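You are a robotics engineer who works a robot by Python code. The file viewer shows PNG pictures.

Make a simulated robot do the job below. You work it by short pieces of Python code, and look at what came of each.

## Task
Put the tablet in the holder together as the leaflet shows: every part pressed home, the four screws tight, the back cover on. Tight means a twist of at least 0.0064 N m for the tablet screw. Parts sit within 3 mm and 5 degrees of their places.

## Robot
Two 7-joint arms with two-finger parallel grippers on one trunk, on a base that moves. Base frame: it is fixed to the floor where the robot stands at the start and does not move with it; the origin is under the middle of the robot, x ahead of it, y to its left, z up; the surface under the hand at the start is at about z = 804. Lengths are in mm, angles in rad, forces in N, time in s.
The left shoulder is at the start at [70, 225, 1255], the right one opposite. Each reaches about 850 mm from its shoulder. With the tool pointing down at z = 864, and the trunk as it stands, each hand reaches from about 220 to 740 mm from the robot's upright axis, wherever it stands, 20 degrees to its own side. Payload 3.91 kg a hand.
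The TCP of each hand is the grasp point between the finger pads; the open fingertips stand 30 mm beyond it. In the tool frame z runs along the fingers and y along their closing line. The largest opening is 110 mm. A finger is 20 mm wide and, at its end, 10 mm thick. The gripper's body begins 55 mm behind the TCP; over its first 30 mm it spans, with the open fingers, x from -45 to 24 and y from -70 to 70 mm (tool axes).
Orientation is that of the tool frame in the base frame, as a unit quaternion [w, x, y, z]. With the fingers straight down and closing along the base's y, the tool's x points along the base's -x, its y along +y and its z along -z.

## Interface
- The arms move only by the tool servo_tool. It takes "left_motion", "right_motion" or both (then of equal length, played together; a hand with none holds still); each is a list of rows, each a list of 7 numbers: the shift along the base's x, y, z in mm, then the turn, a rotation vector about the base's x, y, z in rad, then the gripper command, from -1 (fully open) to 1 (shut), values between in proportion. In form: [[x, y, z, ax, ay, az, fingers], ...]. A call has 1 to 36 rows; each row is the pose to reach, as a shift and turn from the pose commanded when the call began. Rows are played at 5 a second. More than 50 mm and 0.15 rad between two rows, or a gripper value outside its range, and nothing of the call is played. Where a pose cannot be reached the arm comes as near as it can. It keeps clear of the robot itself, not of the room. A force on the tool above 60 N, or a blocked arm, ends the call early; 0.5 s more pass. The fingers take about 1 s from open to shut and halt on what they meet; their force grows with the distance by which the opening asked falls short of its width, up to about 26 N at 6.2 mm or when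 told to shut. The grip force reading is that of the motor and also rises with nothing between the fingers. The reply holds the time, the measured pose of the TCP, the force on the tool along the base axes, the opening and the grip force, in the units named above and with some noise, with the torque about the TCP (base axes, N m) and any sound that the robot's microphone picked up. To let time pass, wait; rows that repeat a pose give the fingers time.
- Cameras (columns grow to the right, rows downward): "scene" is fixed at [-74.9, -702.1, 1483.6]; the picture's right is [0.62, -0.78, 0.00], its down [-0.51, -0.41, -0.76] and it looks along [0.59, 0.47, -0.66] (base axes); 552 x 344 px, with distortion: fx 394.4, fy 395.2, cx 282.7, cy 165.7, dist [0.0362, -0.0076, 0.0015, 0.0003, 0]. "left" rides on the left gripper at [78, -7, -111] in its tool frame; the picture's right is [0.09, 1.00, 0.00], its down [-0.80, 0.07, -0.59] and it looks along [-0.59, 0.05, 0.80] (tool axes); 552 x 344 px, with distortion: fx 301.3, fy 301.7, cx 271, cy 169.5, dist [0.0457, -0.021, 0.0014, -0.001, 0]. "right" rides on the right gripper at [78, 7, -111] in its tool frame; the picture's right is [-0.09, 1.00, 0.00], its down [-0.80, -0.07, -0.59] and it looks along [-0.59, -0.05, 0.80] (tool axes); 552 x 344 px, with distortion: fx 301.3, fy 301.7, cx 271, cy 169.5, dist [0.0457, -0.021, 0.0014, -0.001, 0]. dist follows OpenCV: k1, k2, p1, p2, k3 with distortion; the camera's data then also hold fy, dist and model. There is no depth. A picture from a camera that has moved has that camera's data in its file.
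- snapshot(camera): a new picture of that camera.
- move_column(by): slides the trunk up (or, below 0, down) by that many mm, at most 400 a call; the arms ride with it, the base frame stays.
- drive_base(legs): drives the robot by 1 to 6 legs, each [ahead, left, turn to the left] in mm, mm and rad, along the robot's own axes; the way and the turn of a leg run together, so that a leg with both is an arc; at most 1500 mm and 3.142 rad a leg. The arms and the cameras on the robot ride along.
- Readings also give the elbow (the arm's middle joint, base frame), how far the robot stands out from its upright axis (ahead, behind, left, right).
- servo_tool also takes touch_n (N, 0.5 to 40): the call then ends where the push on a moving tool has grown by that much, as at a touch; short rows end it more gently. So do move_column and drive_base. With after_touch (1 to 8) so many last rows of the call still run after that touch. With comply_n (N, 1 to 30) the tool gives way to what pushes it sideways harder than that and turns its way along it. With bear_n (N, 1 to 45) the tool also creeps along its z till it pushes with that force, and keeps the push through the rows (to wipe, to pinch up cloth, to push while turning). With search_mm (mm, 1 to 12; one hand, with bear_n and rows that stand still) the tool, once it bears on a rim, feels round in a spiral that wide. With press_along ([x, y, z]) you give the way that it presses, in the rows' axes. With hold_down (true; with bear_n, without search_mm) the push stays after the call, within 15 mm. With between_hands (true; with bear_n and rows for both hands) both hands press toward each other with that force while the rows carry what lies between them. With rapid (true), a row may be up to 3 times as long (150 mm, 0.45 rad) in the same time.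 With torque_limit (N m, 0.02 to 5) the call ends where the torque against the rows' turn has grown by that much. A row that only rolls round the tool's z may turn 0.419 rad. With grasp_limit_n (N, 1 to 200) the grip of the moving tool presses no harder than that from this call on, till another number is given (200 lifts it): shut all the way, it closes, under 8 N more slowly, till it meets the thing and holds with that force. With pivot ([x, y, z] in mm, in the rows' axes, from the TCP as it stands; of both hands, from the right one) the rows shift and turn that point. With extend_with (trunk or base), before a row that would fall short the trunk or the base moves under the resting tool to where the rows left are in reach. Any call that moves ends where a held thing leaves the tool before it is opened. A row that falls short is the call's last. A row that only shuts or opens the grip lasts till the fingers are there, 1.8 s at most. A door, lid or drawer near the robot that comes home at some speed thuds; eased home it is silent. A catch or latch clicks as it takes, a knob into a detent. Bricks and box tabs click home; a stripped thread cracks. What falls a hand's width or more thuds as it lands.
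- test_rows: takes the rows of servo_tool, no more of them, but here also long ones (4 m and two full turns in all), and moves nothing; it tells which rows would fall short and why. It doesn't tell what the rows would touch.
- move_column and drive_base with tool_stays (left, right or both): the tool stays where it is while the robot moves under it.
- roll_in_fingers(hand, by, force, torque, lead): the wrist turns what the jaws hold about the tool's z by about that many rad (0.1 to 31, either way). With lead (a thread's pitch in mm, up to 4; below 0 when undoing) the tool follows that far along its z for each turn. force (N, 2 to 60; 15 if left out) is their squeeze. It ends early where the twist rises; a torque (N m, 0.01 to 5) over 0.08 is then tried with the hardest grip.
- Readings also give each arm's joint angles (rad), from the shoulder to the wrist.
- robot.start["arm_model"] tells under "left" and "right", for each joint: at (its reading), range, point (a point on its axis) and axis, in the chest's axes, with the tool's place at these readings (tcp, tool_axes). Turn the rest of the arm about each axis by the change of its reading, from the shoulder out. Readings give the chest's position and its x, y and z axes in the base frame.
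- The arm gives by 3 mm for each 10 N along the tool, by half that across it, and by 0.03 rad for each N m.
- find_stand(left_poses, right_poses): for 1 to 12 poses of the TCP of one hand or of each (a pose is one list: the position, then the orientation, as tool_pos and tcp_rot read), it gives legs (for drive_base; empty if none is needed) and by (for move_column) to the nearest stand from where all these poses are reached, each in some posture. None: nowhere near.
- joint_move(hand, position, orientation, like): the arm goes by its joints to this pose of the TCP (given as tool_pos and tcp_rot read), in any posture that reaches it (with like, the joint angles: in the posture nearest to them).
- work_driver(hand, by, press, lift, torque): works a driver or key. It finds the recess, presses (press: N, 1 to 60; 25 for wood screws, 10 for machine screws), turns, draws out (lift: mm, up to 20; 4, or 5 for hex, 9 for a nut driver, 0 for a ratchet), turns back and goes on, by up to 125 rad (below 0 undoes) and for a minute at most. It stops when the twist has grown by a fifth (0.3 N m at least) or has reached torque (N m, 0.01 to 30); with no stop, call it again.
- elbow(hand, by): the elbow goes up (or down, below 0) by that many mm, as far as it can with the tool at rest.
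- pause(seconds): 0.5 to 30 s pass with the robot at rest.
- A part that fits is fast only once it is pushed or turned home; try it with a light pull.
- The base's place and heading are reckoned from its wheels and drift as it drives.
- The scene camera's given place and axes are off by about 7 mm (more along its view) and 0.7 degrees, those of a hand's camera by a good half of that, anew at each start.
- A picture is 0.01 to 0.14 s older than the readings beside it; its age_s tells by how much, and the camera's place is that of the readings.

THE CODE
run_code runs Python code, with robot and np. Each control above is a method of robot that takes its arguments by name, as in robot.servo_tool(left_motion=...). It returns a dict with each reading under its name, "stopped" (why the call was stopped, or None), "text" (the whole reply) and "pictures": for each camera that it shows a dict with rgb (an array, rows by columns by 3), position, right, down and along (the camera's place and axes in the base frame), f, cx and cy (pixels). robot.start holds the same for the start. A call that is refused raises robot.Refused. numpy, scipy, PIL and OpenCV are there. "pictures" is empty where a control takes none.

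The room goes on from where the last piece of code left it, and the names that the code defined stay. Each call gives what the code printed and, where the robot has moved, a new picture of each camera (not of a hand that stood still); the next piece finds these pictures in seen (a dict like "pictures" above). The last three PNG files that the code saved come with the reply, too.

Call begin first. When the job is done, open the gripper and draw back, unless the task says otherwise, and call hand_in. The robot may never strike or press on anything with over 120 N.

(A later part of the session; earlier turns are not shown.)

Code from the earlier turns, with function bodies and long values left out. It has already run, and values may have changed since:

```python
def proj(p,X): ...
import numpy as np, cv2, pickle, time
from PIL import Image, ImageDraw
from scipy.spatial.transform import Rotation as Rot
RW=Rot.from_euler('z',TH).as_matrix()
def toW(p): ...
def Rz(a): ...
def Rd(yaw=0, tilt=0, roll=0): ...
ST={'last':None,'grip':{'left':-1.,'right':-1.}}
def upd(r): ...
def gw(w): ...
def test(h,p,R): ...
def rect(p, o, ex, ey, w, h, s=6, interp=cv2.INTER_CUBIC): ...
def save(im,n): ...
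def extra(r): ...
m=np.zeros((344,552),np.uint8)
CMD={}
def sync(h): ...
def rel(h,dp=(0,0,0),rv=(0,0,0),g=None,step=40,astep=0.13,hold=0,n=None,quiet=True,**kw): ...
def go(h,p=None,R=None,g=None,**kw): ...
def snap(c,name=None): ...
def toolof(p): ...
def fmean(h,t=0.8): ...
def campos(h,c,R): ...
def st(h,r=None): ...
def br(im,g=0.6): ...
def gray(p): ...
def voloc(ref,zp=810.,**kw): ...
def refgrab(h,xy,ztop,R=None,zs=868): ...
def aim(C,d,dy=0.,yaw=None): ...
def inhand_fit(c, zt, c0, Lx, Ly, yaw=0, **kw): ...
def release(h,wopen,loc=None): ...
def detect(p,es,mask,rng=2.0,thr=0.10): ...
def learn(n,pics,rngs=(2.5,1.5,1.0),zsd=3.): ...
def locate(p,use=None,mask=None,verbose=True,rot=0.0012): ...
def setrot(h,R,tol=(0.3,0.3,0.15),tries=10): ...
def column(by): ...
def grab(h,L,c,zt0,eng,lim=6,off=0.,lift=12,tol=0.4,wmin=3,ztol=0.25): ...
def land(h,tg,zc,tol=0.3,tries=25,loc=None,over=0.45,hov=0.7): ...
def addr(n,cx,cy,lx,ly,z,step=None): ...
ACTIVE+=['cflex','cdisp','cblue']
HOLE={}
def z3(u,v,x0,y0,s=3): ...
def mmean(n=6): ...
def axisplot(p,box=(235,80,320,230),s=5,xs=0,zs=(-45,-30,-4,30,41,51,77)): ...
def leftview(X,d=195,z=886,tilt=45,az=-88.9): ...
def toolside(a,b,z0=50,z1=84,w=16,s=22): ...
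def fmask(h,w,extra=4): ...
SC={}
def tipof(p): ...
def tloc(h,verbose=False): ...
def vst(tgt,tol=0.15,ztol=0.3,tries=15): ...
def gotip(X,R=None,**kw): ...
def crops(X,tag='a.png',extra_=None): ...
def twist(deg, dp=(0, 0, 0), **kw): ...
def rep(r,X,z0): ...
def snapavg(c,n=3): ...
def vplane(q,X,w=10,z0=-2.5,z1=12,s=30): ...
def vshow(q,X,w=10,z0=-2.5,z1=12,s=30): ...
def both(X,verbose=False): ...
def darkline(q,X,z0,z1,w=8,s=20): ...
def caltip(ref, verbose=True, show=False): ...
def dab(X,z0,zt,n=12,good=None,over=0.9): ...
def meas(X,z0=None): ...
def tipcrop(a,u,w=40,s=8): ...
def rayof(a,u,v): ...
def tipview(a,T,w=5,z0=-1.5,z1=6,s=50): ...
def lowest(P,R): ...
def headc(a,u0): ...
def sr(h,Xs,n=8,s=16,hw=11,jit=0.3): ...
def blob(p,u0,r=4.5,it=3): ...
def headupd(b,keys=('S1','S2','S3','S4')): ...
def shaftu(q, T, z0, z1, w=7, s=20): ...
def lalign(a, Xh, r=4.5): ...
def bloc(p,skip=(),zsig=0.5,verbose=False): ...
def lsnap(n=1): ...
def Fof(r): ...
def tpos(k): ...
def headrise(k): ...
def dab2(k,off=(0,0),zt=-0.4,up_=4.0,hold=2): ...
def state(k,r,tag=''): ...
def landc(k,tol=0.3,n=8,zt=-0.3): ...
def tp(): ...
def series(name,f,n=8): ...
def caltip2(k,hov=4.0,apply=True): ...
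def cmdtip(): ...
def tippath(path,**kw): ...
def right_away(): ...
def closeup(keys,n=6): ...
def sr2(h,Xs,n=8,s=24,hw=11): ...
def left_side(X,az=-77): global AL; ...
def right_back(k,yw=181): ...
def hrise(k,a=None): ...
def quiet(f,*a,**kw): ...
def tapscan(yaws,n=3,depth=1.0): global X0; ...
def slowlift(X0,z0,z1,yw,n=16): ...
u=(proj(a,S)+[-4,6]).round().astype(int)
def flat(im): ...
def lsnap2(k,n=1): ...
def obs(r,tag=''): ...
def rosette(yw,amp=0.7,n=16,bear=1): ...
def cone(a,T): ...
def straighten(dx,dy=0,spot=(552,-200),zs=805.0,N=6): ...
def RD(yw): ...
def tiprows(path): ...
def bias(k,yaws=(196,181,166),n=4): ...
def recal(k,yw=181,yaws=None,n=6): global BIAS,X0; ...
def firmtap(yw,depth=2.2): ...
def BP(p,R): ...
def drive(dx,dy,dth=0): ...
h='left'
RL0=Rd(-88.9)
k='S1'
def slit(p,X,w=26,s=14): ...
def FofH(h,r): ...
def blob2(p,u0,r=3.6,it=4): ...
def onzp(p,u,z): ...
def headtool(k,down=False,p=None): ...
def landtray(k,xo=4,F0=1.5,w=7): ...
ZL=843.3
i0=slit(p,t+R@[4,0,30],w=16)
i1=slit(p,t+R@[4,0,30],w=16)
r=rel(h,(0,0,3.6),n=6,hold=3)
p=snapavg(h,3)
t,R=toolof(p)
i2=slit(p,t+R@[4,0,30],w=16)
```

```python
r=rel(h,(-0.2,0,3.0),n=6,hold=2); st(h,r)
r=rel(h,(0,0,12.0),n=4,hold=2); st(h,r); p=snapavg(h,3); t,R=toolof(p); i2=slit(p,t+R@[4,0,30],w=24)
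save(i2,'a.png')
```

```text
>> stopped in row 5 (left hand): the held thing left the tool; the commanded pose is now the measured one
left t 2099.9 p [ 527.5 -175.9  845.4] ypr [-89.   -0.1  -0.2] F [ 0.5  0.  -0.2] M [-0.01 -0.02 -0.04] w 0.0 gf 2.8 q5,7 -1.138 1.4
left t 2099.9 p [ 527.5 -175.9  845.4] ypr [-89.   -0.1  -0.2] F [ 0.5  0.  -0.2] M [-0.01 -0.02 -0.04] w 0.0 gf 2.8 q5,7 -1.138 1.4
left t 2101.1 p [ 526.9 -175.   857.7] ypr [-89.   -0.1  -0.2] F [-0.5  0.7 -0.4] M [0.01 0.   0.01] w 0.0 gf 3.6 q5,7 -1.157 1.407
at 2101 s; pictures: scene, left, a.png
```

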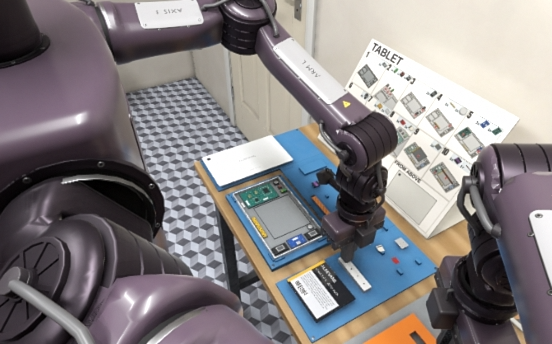

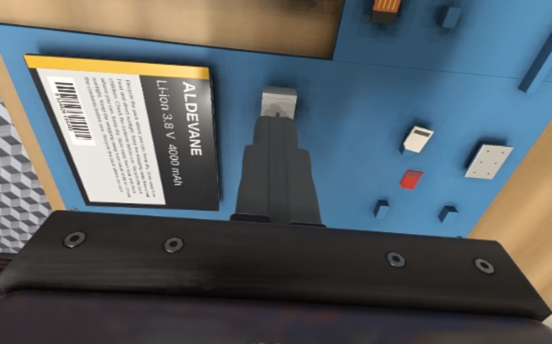

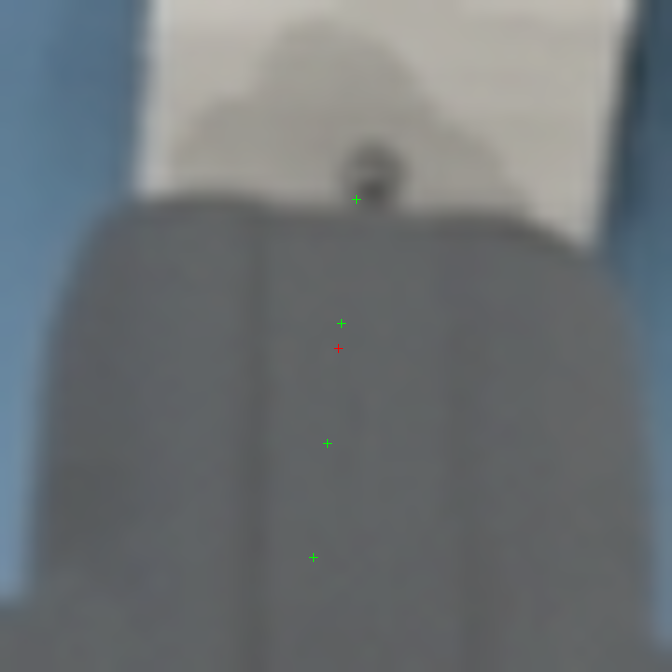

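```python
go(h,(SC[k][0]-1.2,SC[k][1]-3,848),RL0,g=gw(7),hold=4,grasp_limit_n=200)
ZL=844.0
q=landtray(k,F0=3); p=snapavg(h,3); t,R=toolof(p); i0=slit(p,t+R@[4,0,30],w=16)
r=rel(h,(0,0,0),g=1,hold=5,grasp_limit_n=5); st(h,r); print(fmean(h,1.0)); st(h)
p=snapavg(h,3); t,R=toolof(p); i1=slit(p,t+R@[4,0,30],w=16)
save(np.hstack([i0,i1]),'a.png')
```

```text
landed [ 3.68 -0.09] [1.53 0.3  2.84] 841.9
left t 2107.8 p [ 527.3 -175.   844. ] ypr [-89.   -0.2  -0. ] F [1.1 1.3 4. ] M [-0.06 -0.05  0.01] w 2.4 gf 4.5 q5,7 -1.138 1.391
[1.44 0.48 4.83]
left t 2108.8 p [ 527.3 -175.   844. ] ypr [-89.   -0.2  -0. ] F [1.6 0.1 5.6] M [-0.01 -0.06 -0.05] w 2.4 gf 4.3 q5,7 -1.138 1.391
at 2109 s; pictures: scene, left, a.png
```

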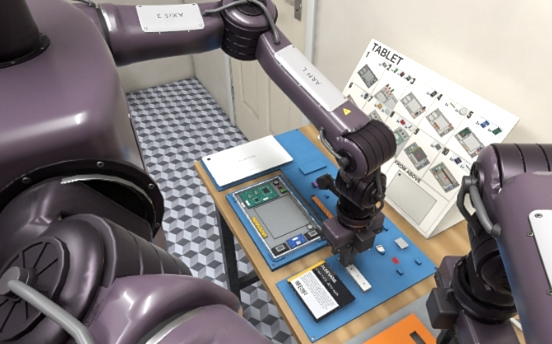

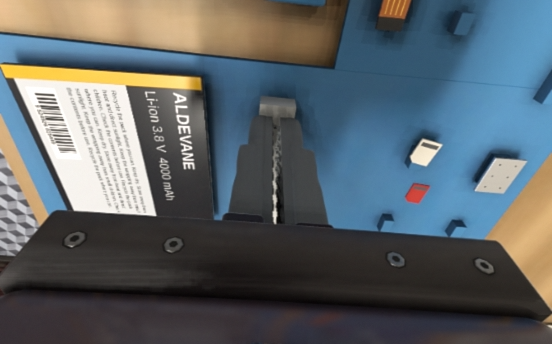

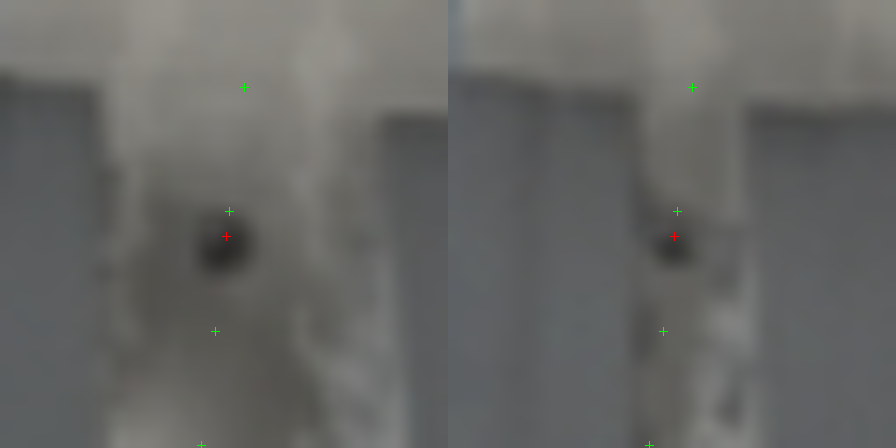

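```python
r=rel(h,(0,0,0),g=1,hold=4,grasp_limit_n=12); st(h,r)
def relax(h,tol=0.55,n=8,Fz=3.5):
    s=1
    for i in range(n):
        F=fmean(h,1.0); print('   F',F,ST['last'][h+'_grip_width'],ST['last'][h+'_grip_force'])
        if np.hypot(*F[:2])<tol: return True
        dz=0.6 if F[2]>Fz else -0.6
        rel(h,(F[0]*0.1,F[1]*0.1,dz),hold=1)
    return False
relax(h)
r=rel(h,(0,0,25),n=1,hold=2); st(h,r); p=snapavg(h,3); t,R=toolof(p); i2=slit(p,t+R@[4,0,30],w=24); save(i2,'a.png')
```

```text
left t 2109.9 p [ 527.5 -175.4  844. ] ypr [-89.   -0.2  -0. ] F [-0.1  1.7  4.5] M [-0.01 -0.02  0.02] w 1.8 gf 11.8 q5,7 -1.138 1.391
   F [0.16 1.07 5.35] 1.8 11.9
   F [ 0.63 -1.04  2.14] 1.8 11.7
   F [-0.61  0.65  5.3 ] 1.8 12.4
   F [-0.61  0.37  2.84] 1.8 11.5
   F [-0.57  0.74  4.79] 1.8 11.4
   F [-1.55 -0.66  2.3 ] 1.7 11.9
   F [ 0.74 -0.31  2.26] 1.8 11.5
   F [-0.34  0.97  5.05] 1.8 12.1
   >> stopped in row 3 (left hand): the held thing left the tool; the commanded pose is now the measured one
left t 2122.9 p [ 528.6 -175.3  865.9] ypr [-89.   -0.1  -0.2] F [ 1.  -0.3 -0.3] M [0.   0.   0.02] w 0.0 gf 20.5 q5,7 -1.18 1.401
left t 2122.9 p [ 528.6 -175.3  865.9] ypr [-89.   -0.1  -0.2] F [ 1.  -0.3 -0.3] M [0.   0.   0.02] w 0.0 gf 20.5 q5,7 -1.18 1.401
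at 2123 s; pictures: scene, left, a.png
```

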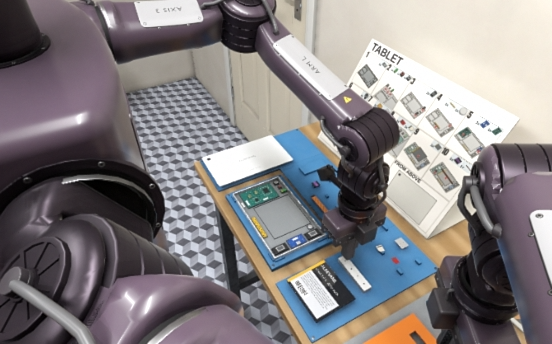

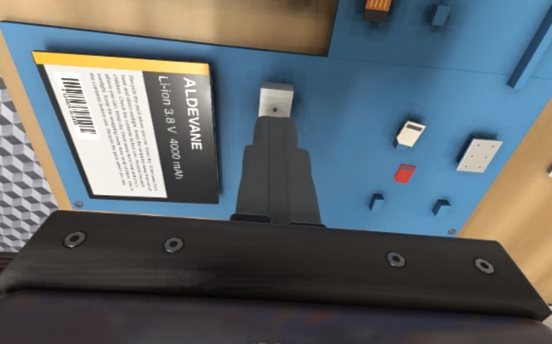

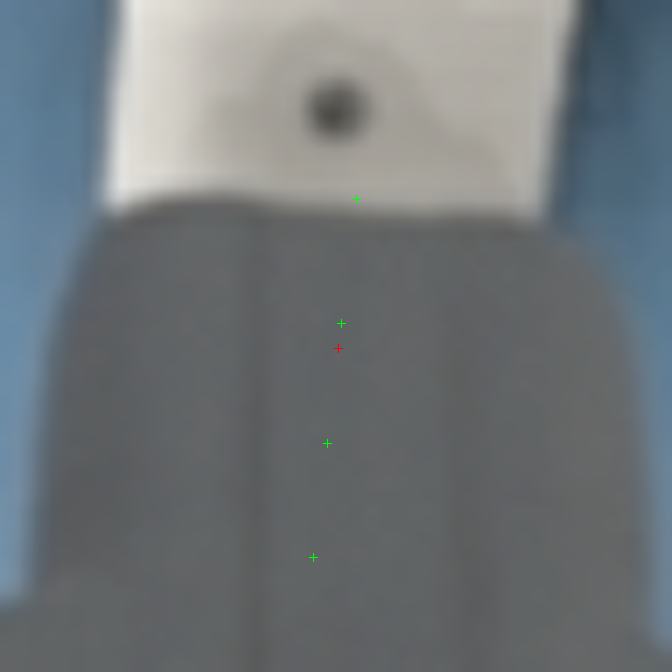

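```python
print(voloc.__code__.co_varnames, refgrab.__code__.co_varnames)
go(h,(SC[k][0]-1.2,SC[k][1]-3,848),RL0,g=gw(7),hold=4,grasp_limit_n=200)
ZL=843.5
q=landtray(k,F0=3)
r=rel(h,(0,0,0),g=1,hold=6,grasp_limit_n=9); print(fmean(h,1.0)); st(h)
ref=snapavg(h,3); L=voloc(ref,806.); t0=toolof(ref)[0]; ims=[]
for i in range(9):
    F=fmean(h,1.5); p,t=quiet(L,h); r=ST['last']; print(i,'d',t-t0,'F',F,'w',r['left_grip_width'],'gf',r['left_grip_force']); tt,R=toolof(p); ims.append(slit(p,tt+R@[4,0,30],w=12,s=8))
    if r['left_grip_width']<0.8: break
    rel(h,(F[0]*0.1,F[1]*0.1,0.6),hold=1)
save(np.hstack(ims),'a.png')
```

```text
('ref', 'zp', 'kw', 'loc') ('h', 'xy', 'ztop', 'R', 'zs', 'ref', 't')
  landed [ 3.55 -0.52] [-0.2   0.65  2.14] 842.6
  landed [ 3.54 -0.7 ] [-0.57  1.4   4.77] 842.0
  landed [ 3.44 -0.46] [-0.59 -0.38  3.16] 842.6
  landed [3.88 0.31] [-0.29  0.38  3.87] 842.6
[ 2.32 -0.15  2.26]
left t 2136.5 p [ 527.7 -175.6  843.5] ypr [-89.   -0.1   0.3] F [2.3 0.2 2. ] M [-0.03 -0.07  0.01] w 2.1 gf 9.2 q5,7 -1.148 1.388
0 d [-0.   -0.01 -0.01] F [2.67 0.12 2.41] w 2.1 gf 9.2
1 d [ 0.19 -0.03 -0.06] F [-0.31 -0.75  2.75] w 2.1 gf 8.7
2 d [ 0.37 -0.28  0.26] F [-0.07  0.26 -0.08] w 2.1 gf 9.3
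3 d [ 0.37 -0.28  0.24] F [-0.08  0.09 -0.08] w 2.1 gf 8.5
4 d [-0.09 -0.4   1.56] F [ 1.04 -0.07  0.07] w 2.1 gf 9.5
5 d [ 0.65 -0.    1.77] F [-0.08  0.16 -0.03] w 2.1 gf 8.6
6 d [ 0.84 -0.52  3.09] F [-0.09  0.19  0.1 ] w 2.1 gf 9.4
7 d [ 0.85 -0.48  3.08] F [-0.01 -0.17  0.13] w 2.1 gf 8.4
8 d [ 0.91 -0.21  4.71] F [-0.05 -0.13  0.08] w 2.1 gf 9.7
at 2155 s; pictures: scene, left, a.png
```

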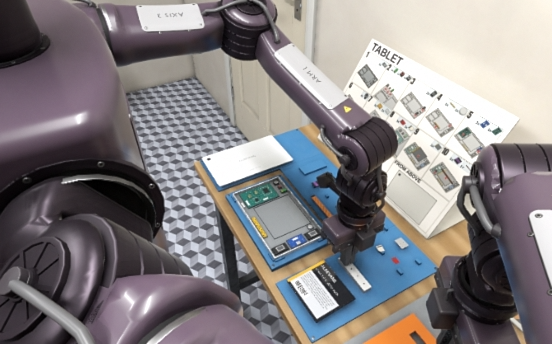

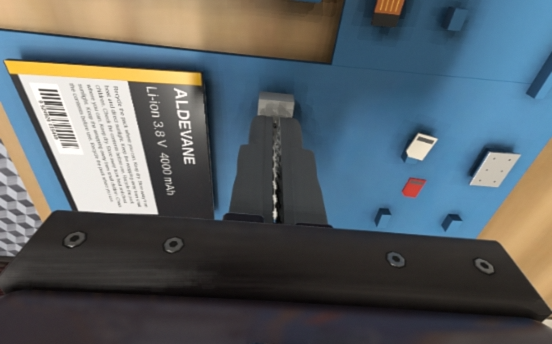

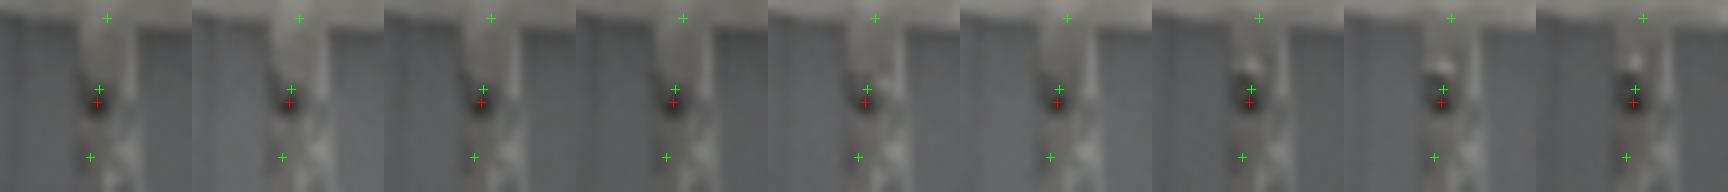

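```python
r=rel(h,(0,0,20),n=6,hold=1); st(h,r)
Sv=np.array([560,-235,965.])
for R in (Rd(180,-85),Rd(271,-85),Rd(225,-85)):
    P=Sv-R@np.array([60,7,-62.]); print(P,R[:,2].round(2),R[:,0].round(2),quiet(test,'right',P,R)['text'])
print(CMD['right'][0],toW(ST['last']['right_elbow']))
```

```text
left t 2156.1 p [ 528.  -175.   869.5] ypr [-89.   -0.2   0.1] F [0.  0.  0.3] M [ 0.01  0.   -0.04] w 2.1 gf 9.1 q5,7 -1.192 1.4
[ 616.53 -228.    899.82] [ 1.   -0.   -0.09] [ 0.09 -0.    1.  ] right hand would fall short: row 12 (row 12: the arm would meet the other arm; short by 15.0 mm and 0.087 rad; the last pose is in reach with the trunk moved by 50.0 mm; with extend_with the robot looks for a place from which the rows are in reach)
[ 552.01 -178.6   899.82] [-0.02  1.   -0.09] [-0.    0.09  1.  ] every row is in reach
[ 595.03 -190.07  899.82] [ 0.7   0.7  -0.09] [0.06 0.06 1.  ] every row is in reach
[ 485.04 -430.65  994.9 ] [ 270.26 -621.33 1304.6 ]
at 2156 s; pictures: scene, left
```

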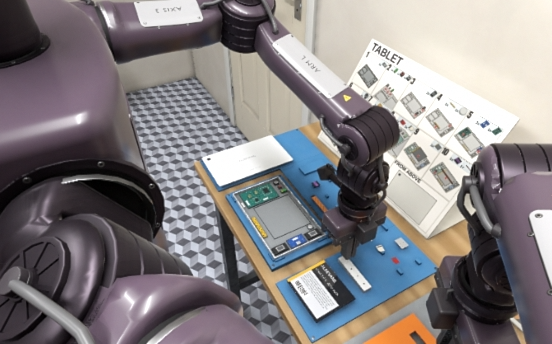

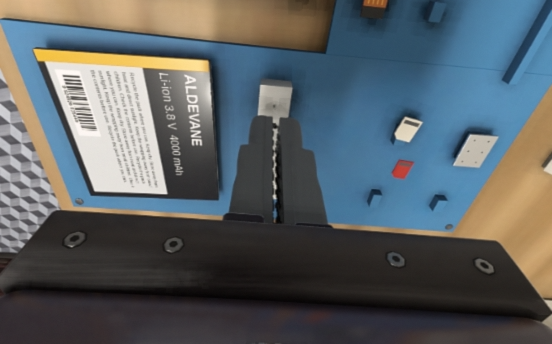

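```python
go(h,(560,-130,1020),RL0,step=25)
RRc=Rd(271,-85); PRc=Sv-RRc@np.array([60,7,-62.])
go('right',(540,-400,990),Rd(271,-20)); go('right',(552,-330,930),RRc); go('right',PRc,RRc,touch_n=5,hold=1); st('right')
def scr(): return CMD[h][0]+CMD[h][1]@SCW
SCW=np.array([4,0,31.])
def goscr(X,R=None,**kw):
    R=CMD[h][1] if R is None else R; return go(h,np.array(X,float)-R@SCW,R,**kw)
goscr(Sv+[0,30,8],step=25); r=goscr(Sv,touch_n=4,hold=1); st(h)
def closeview(w=14,hh=10,s=40,n=5):
    b=snapavg('right',n); a=snap(h); t,R=toolof(a); S=t+R@SCW; v=S-b['position']; d=np.linalg.norm(v); v/=d; ex=np.cross(v,[0,0,1.]); ex/=np.linalg.norm(ex)
    im=br(rect(b,S-ex*w/2+[0,0,hh/2],ex,np.array([0,0,-1.]),w,hh,s),.7); print('  dist',round(d),'elev',round(np.degrees(np.arcsin(v[2]))),'right = tool',(R.T@ex).round(2)); return im
save(closeview(w=26,hh=14,s=30),'a.png')
```

```text
right t 2171.5 p [ 550.5 -179.8  901.2] ypr [-87.7 -85.1   1.5] F [0.3 0.9 0. ] M [0.01 0.   0.04] w 11.1 gf 25.7 q5,7 0.019 -2.241
left t 2174.8 p [ 560.7 -238.6  997.8] ypr [-89.   -0.2   0.1] F [ 0.3  0.4 -0.2] M [0.   0.02 0.  ] w 2.1 gf 8.6 q5,7 -1.239 1.422
  dist 57 elev -24 right = tool [-0.13  0.99  0.  ]
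at 2175 s; pictures: scene, right, left, a.png
```

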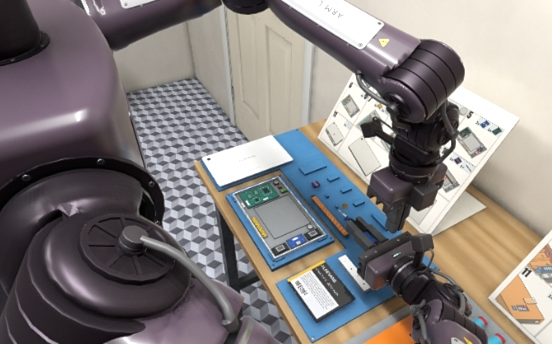

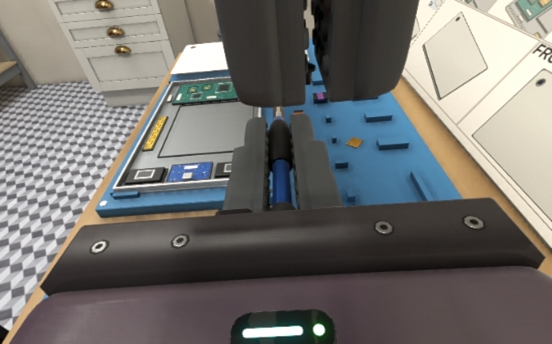

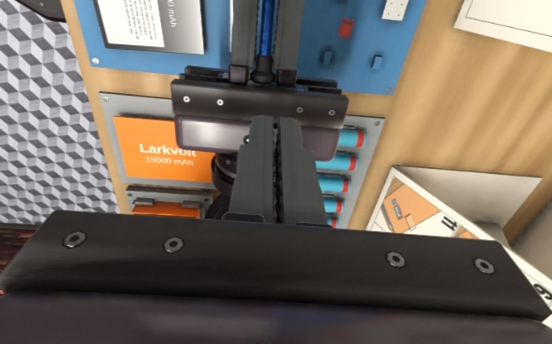

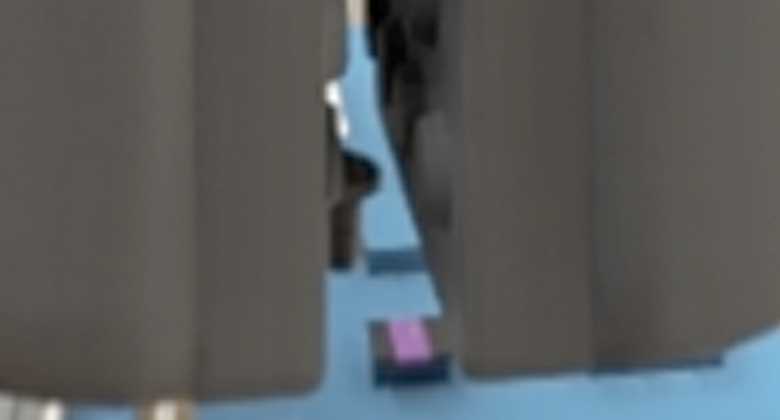

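```python
def closeview(w=14,hh=10,s=40,n=5):
    b=snapavg('right',n); a=snap(h); t,R=toolof(a); S=t+R@SCW; v=S-b['position']; d=np.linalg.norm(v); v/=d; ez=R[:,2]; ex=np.cross(ez,v); ex/=np.linalg.norm(ex)
    im=br(rect(b,S-ex*w/2-ez*hh/2,ex,ez,w,hh,s),.7); print('  dist',round(d),'elev',round(np.degrees(np.arcsin(-v@ez)),1),'right = tool',(R.T@ex).round(2)); return im
Rt=Rot.from_rotvec([np.radians(-19),0,0]).as_matrix(); out=[]
for yw in (-84,-174):
    goscr(Sv+[0,3,8],Rt@Rd(yw),touch_n=4,hold=1,astep=0.08); out.append(closeview(w=26,hh=12,s=40)); st(h)
save(np.vstack(out),'a.png')
```

```text
dist 58 elev 3.0 right = tool [-0.2   0.98 -0.  ]
left t 2176.3 p [ 558.6 -225.4 1005.1] ypr [-83.7  18.8  -1.7] F [-0.1  0.2 -0.4] M [-0.02 -0.02  0.03] w 2.1 gf 8.9 q5,7 -1.004 1.545
  dist 59 elev 2.6 right = tool [ 0.99  0.17 -0.  ]
left t 2180.8 p [ 555.4 -220.6 1002.8] ypr [-174.5    1.8   18.9] F [-0.2 -0.1  0. ] M [-0.01 -0.01  0.06] w 2.1 gf 9.2 q5,7 -0.665 0.18
at 2181 s; pictures: scene, left, a.png
```

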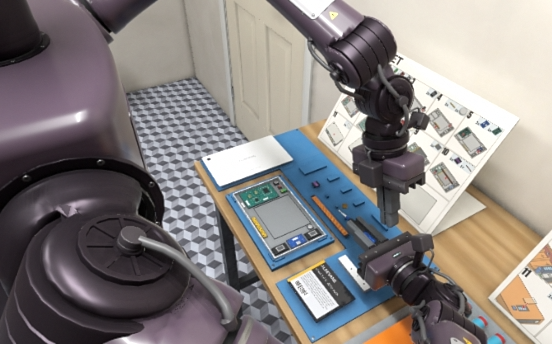

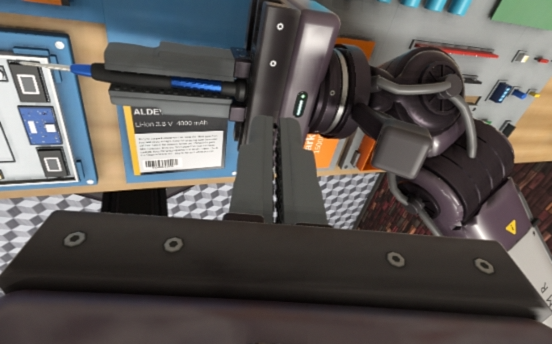

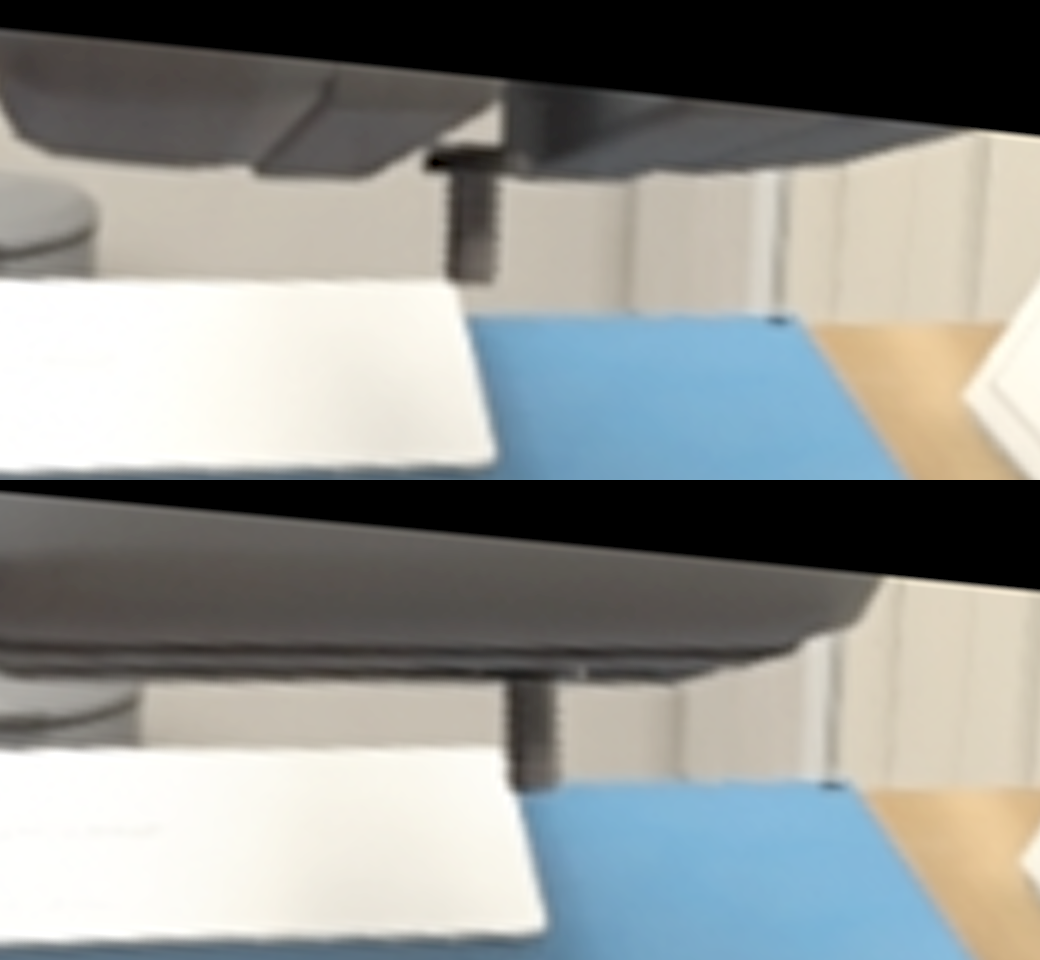

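```python
goscr(Sv+[0,40,20],Rt@Rd(-174),astep=0.08); go(h,(540,-120,1000),RL0,astep=0.08,step=25)
go('right',(552,-340,940),RRc); go('right',(540,-420,990),Rd(271,-20)); 
go(h,(480,-112,880),RL0,step=25,hold=1); p4=locate(snapavg(h,4),verbose=True); st(h)
go(h,(470,30,880),RL0,step=25,hold=1); p2=locate(snapavg(h,4),verbose=True); st(h)
def gridview(p,C,z,w,hh,s=16,step=5):
    im=br(rect(p,np.array([C[0]+hh/2,C[1]+w/2,z]),np.array([0,-1.,0]),np.array([-1.,0,0]),w,hh,s),.8); I=Image.fromarray(im); d=ImageDraw.Draw(I)
    for x in np.arange(np.ceil((C[0]-hh/2)/step)*step,C[0]+hh/2,step):
        d.text((2,(C[0]+hh/2-x)*s-5),'%d'%x,fill=(255,255,0))
        for y in np.arange(np.ceil((C[1]-w/2)/step)*step,C[1]+w/2,step):
            u,v=(C[1]+w/2-y)*s,(C[0]+hh/2-x)*s; d.line([(u-1,v),(u+1,v)],fill=(255,0,0))
    for y in np.arange(np.ceil((C[1]-w/2)/step)*step,C[1]+w/2,step): d.text(((C[1]+w/2-y)*s-8,2),'%d'%y,fill=(255,255,0))
    for kk,H in HOLE.items():
        u,v=(C[1]+w/2-H[1])*s,(C[0]+hh/2-H[0])*s; d.ellipse([u-1.25*s,v-1.25*s,u+1.25*s,v+1.25*s],outline=(255,0,255))
    return np.array(I)
save(gridview(p4,(475,-87),818.1,44,56),'a.png'); save(gridview(p2,(465,78),818.1,66,110,s=10),'b.png')
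```

```text
locate nx,ny 40 54 med 0.044 e [ 1.44 -2.11 -0.42] [-0.03 -0.02 -0.05] tcp [ 480.31 -112.66  880.02] vs cmd [ 0.31 -0.66  0.02]
left t 2191.2 p [ 479.5 -111.5  879.4] ypr [-89.3  -0.1   0.3] F [-0.2  0.2 -0.6] M [0.01 0.02 0.  ] w 2.1 gf 9.0 q5,7 -1.014 1.588
  locate nx,ny 112 35 med 0.032 e [ 0.2  -1.2   0.08] [ 0.   -0.05 -0.01] tcp [470.71  28.48 880.84] vs cmd [ 0.71 -1.52  0.84]
left t 2193.1 p [469.7  30.1 882.3] ypr [-89.3  -0.1   0.3] F [0.  0.8 0.1] M [ 0.   -0.01 -0.01] w 2.1 gf 8.0 q5,7 -1.07 1.299
at 2193 s; pictures: scene, right, left, a.png, b.png
```

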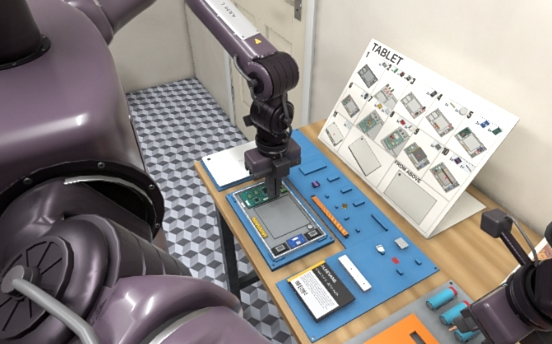

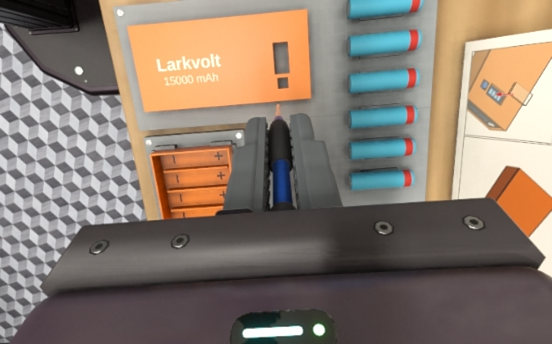

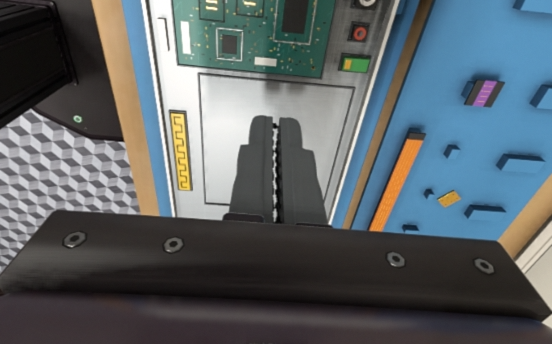

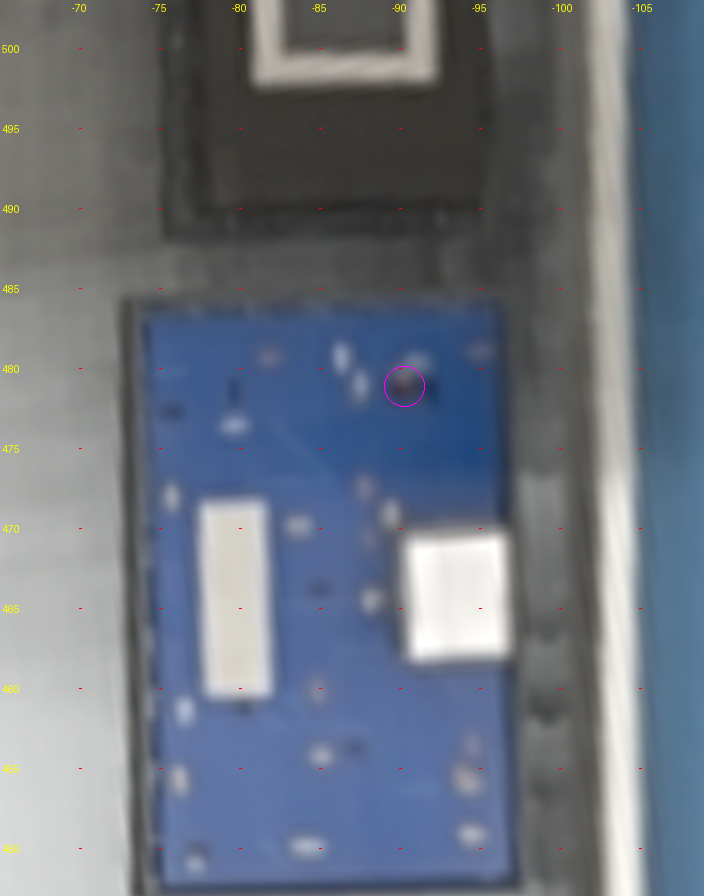

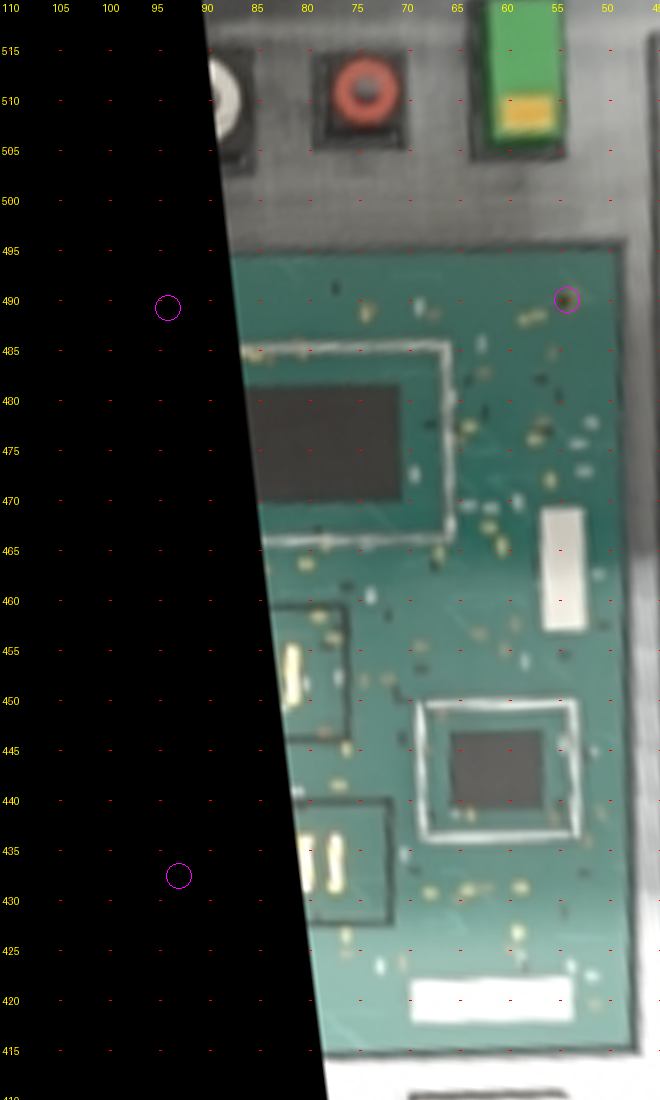

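```python
print(ACTIVE)
for n_ in ('sh1o','sh2o','chip1','chip2'):
    if n_ not in ACTIVE: ACTIVE.append(n_)
B='B2'; HB=np.r_[HOLE[B][:2],818.1]
go(h,(490,20,862),RL0,hold=1); setrot(h,RL0,tol=(0.25,0.25,0.5))
p=locate(snapavg(h,5),verbose=True); t,R=toolof(p); i1=slit(p,t+R@[4,0,29.6],w=12,s=22)
go(h,(490,38,856),RL0,hold=1); p=locate(snapavg(h,5),verbose=True); t,R=toolof(p); i2=slit(p,HB,w=12,s=22)
u,m=blob2(p,proj(p,HB),r=2.8); print(onzp(p,u,818.1),m)
save(np.hstack([i1,i2]),'a.png')
```

```text
['bat', 'wall', 'spk1w', 'spk2w', 'anty', 'cflex', 'cdisp', 'cblue', 'tray']
  rot err [-0.05  0.14  0.36] tries 0
  locate nx,ny 111 50 med 0.035 e [-0.06 -1.6  -0.17] [-0.01 -0.04 -0.01] tcp [490.15  18.98 862.97] vs cmd [ 0.15 -1.02  0.97]
  locate nx,ny 118 48 med 0.04 e [ 1.04 -1.78 -0.39] [-0.05 -0.05 -0.11] tcp [490.31  37.13 856.55] vs cmd [ 0.31 -0.87  0.55]
Traceback (most recent call last):
  File "code170", line 8, in <module>
    u,m=blob2(p,proj(p,HB),r=2.8); print(onzp(p,u,818.1),m)
        ~~~~~^^^^^^^^^^^^^^^^^^^^
  File "code158", line 5, in blob2
    x0,y0=np.round(u).astype(int); yy,xx=np.mgrid[y0-7:y0+8,x0-7:x0+8]; G=g[y0-7:y0+8,x0-7:x0+8]; rr=np.hypot(xx-u[0],yy-u[1]); bg=np.percentile(G[(rr>r)&(rr<r+1.5)],30); w=np.maximum(bg*0.9-G,0)*np.clip(r+.5-rr,0,1)
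                                                                                                                                                 ~^^^^^^^^^^^^^^^^^^^
IndexError: boolean index did not match indexed array along axis 0; size of axis is 0 but size of corresponding boolean axis is 15
at 2195 s; pictures: scene, left
```

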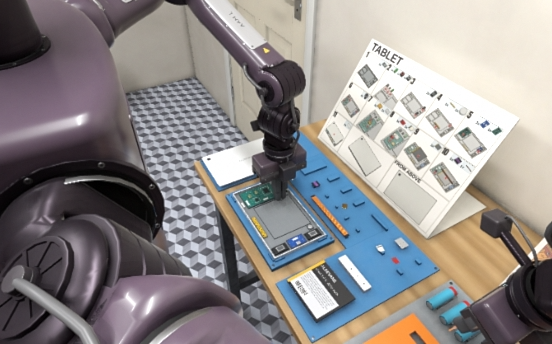

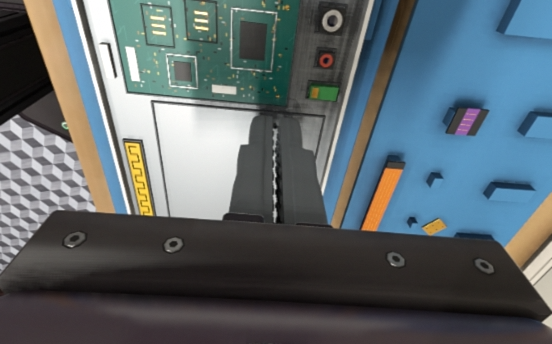

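```python
def slit(p,X,w=26,s=14,gam=.7):
    u=proj(p,X).round().astype(int); im=p['rgb'][u[1]-w:u[1]+w,u[0]-w:u[0]+w].astype(float); lo,hi=np.percentile(im,[0.2,99.8]); im=(np.clip((im-lo)/(hi-lo),0,1)**gam*255).astype(np.uint8)
    I=Image.fromarray(cv2.resize(im,None,fx=s,fy=s,interpolation=cv2.INTER_CUBIC)); d=ImageDraw.Draw(I)
    def mk(P,c,l=5):
        v=(proj(p,P)-u+w+.5)*s; d.line([(v[0]-l,v[1]),(v[0]+l,v[1])],fill=c); d.line([(v[0],v[1]-l),(v[0],v[1]+l)],fill=c)
    t,R=toolof(p); mk(X,(255,0,0))
    for x in (10,5,0,-5): mk(t+R@[x,0,30],(0,255,0))
    return np.array(I)
i2=slit(p,HB,w=12,s=22,gam=1)
go(h,(490,0,862),RL0,hold=1); p=locate(snapavg(h,6),verbose=False); t,R=toolof(p); i1=slit(p,t+R@[4,0,29.6],w=12,s=22,gam=1)
save(np.hstack([i1,i2]),'a.png')
```

```text
at 2196 s; pictures: scene, left, a.png
```

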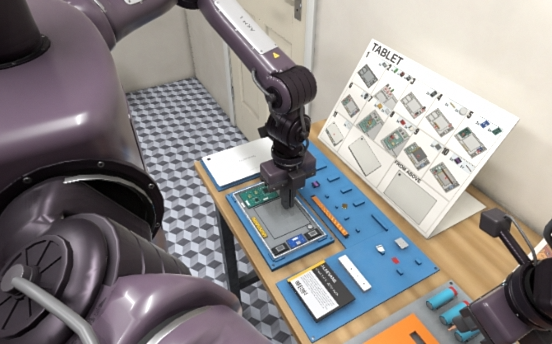

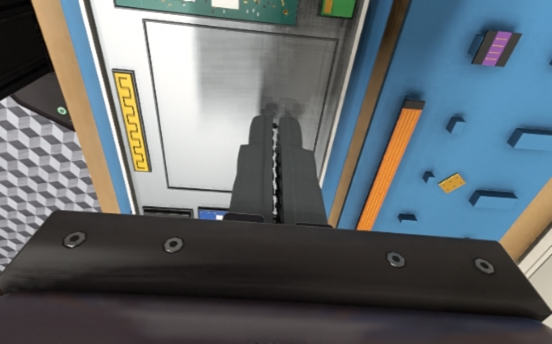

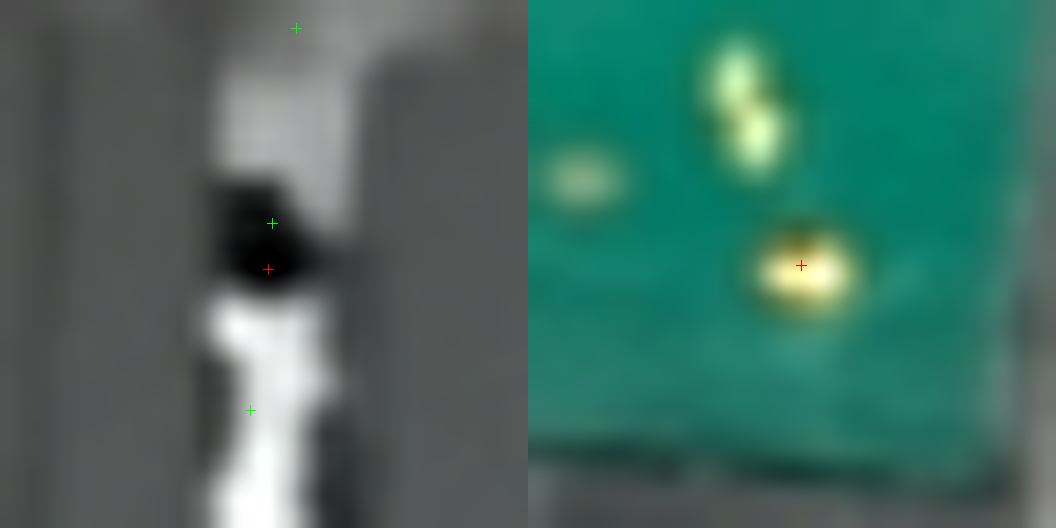

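```python
SCW=np.array([4.05,0,33.])
def sloc():
    p=quiet(locate,snap(h),verbose=False); t,R=toolof(p); return p,t+R@SCW
def sbias(HB,n=6,R=None):
    E=[]
    for i in range(n):
        goscr(HB+[0,0,2.5+(i%2)]-(np.mean(E,0) if E else 0),R,hold=1); p,S=sloc(); E.append(S-scr())
    print('  bias',np.mean(E,0),np.std(E,0)); return np.mean(E,0)
def sobs(r,HB,tag=''):
    p,S=sloc(); F=FofH(h,r); d=S-HB; print('  %s d %5.2f %5.2f %5.2f r %.2f F'%(tag,*d,np.hypot(*d[:2])),F.round(1),'w',r[h+'_grip_width'],r[h+'_grip_force']); return d,F,p
goscr(HB+[0,0,8],RL0,hold=1); SB=sbias(HB)
for i in range(6):
    goscr(HB-SB+[0,0,1.2],hold=1); r=goscr(HB-SB+[0,0,-0.6],n=2,hold=2); d,F,p=sobs(r,HB,'dab')
    if d[2]<-0.35 or r[h+'_grip_width']<1: break
    SB=SB+np.r_[0.2*d[:2],0]
t,R=toolof(p); save(slit(p,t+R@[4,0,29.6],w=16,s=18),'a.png')
```

```text
bias [ 0.84 -0.59  1.24] [0.26 0.22 0.23]
  dab d  0.39  0.56 -0.60 r 0.68 F [ 0.2 -0.3 -0.2] w 2.1 9.1
at 2202 s; pictures: scene, left, a.png
```

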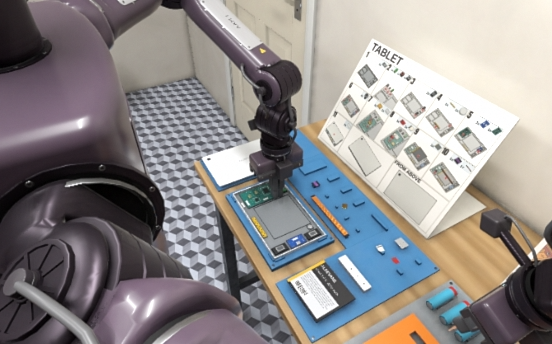

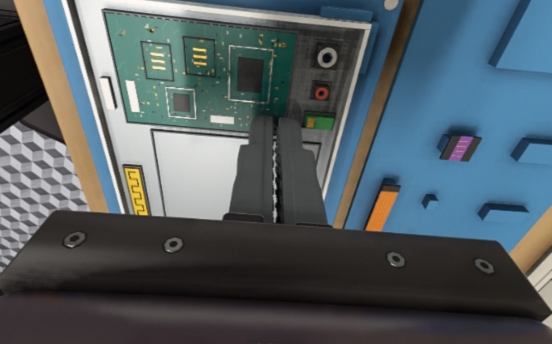

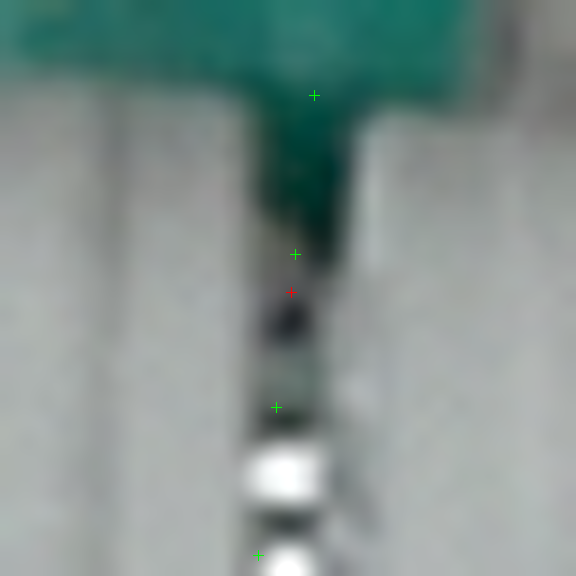

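```python
z=-0.6
for i in range(5):
    z-=0.55; SB=SB+np.r_[0.25*d[:2],0]
    r=goscr(HB-SB+[0,0,z],hold=3); d,F,p=sobs(r,HB,'z %.1f'%z)
    if F[2]>1.2 or r[h+'_grip_width']<1: break
t,R=toolof(p); save(slit(p,t+R@[4,0,29.6],w=16,s=18),'a.png'); print(fmean(h,1))
```

```text
z -1.1 d  0.44  0.41 -1.05 r 0.60 F [0.1 0.1 0.1] w 2.1 8.5
  z -1.7 d  0.10 -0.01 -1.93 r 0.10 F [-0.3  0.6  0.6] w 2.1 8.4
  z -2.2 d  0.12 -0.12 -2.36 r 0.17 F [-0.6 -0.1  0.8] w 2.1 9.1
  z -2.8 d  0.11 -0.12 -2.36 r 0.16 F [-0.5  0.4  0.7] w 2.1 8.8
  z -3.3 d  0.08 -0.13 -2.43 r 0.15 F [0.7 0.2 3.7] w 2.1 8.9
[0.93 0.45 3.16]
at 2208 s; pictures: scene, a.png
```

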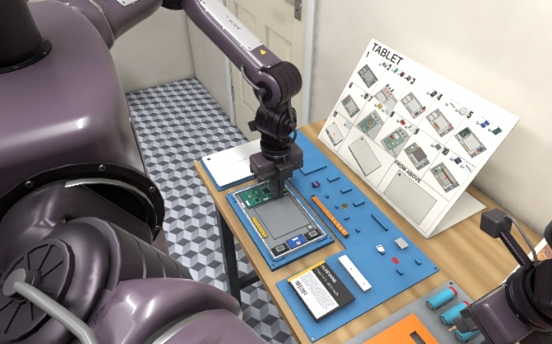

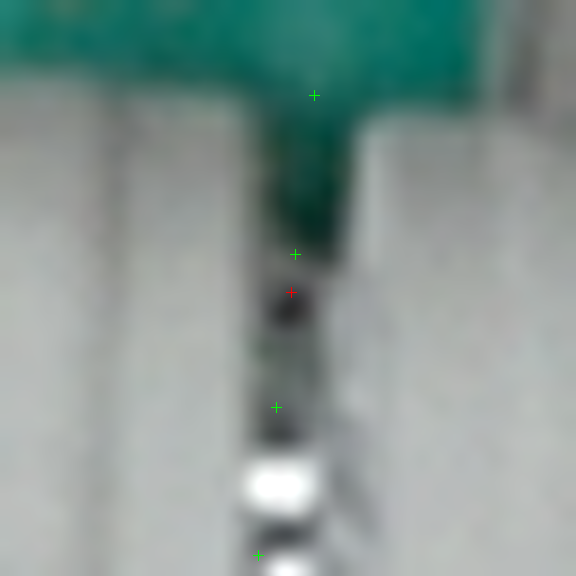

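```python
S0=scr()
def scrpath(path,g=None,**kw):
    p0,R0=CMD[h]; rows=[]
    for S,R in path:
        P=np.array(S,float)-R@SCW; rows.append([*map(float,RW@(P-p0)),*map(float,RW@Rot.from_matrix(R@R0.T).as_rotvec()),float(1.0 if g is None else g)])
    r=robot.servo_tool(**{h+'_motion':rows},**kw); upd(r); extra(r)
    if r['stopped']: sync(h)
    else: CMD[h]=[P,R]
    return r
r=scrpath([(S0,Rd(-88.9-a)) for a in (4,8,12,16,20,20,20)]); d,F,p=sobs(r,HB,'twist')
r=rel(h,(0,0,0),g=gw(6),hold=4,grasp_limit_n=200); extra(r); d,F,p=sobs(r,HB,'open'); i1=slit(p,HB,w=16,s=18)
rel(h,(0,0,6),n=2); go(h,(490,34,862),RL0,hold=1); p=locate(snapavg(h,5),verbose=False); i2=slit(p,HB,w=16,s=18)
save(np.hstack([i1,i2]),'a.png')
```

```text
twist d -0.04 -0.67 -2.43 r 0.67 F [ 0.7 -1.1  3.8] w 2.1 9.0
  open d -0.22 -0.71 -2.52 r 0.75 F [-0.1  0.3  1.7] w 6.0 0.1
at 2213 s; pictures: scene, left, a.png
```

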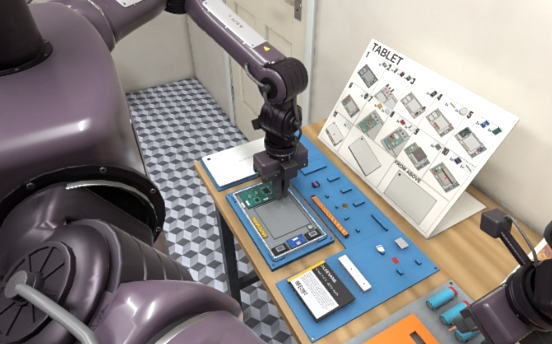

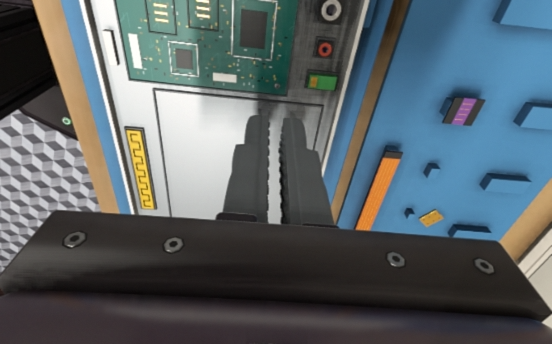

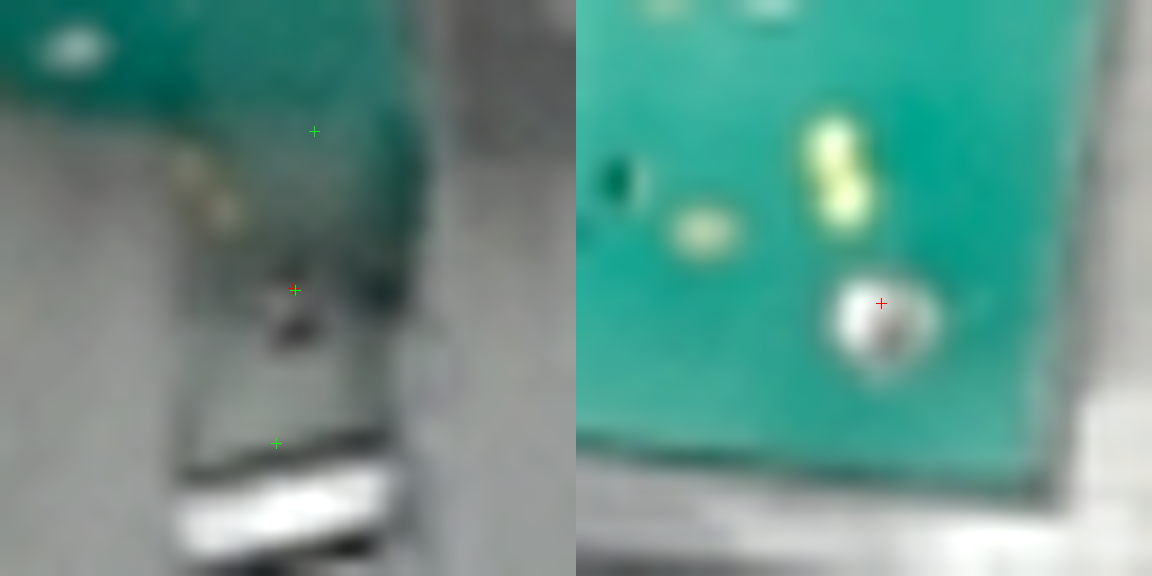

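```python
def closeB(H,az=-88.9,tilt=54,d=60,zf=823.0,n=6,w=12,hh=8,s=60):
    R=Rd(az,tilt); u=Rz(az)[:,0]; c=np.array([H[0],H[1],850.])-u*d; P=campos(h,c,R); P[2]+=zf-lowest(P,R)
    go(h,CMD[h][0]*[1,1,0]+[0,0,max(CMD[h][0][2],890)]); go(h,P+[0,0,35],R,g=1,grasp_limit_n=200); go(h,P+[0,0,10],R); go(h,P,R,touch_n=3,hold=1)
    a=quiet(locate,snapavg(h,n),verbose=False); X_=np.r_[H[:2],818.1]; v=X_-a['position']; print('  cam',a['position'],'elev',np.degrees(np.arcsin(-v[2]/np.linalg.norm(v))).round(1))
    rel(h,(0,0,30)); return a
a=closeB(HB); save(vshow(a,HB,w=14,z0=-3,z1=5,s=60),'a.png'); save(a['rgb'],'b.png')
```

```text
cam [490.44 115.   849.71] elev 27.5
at 2220 s; pictures: scene, left, a.png, b.png
```

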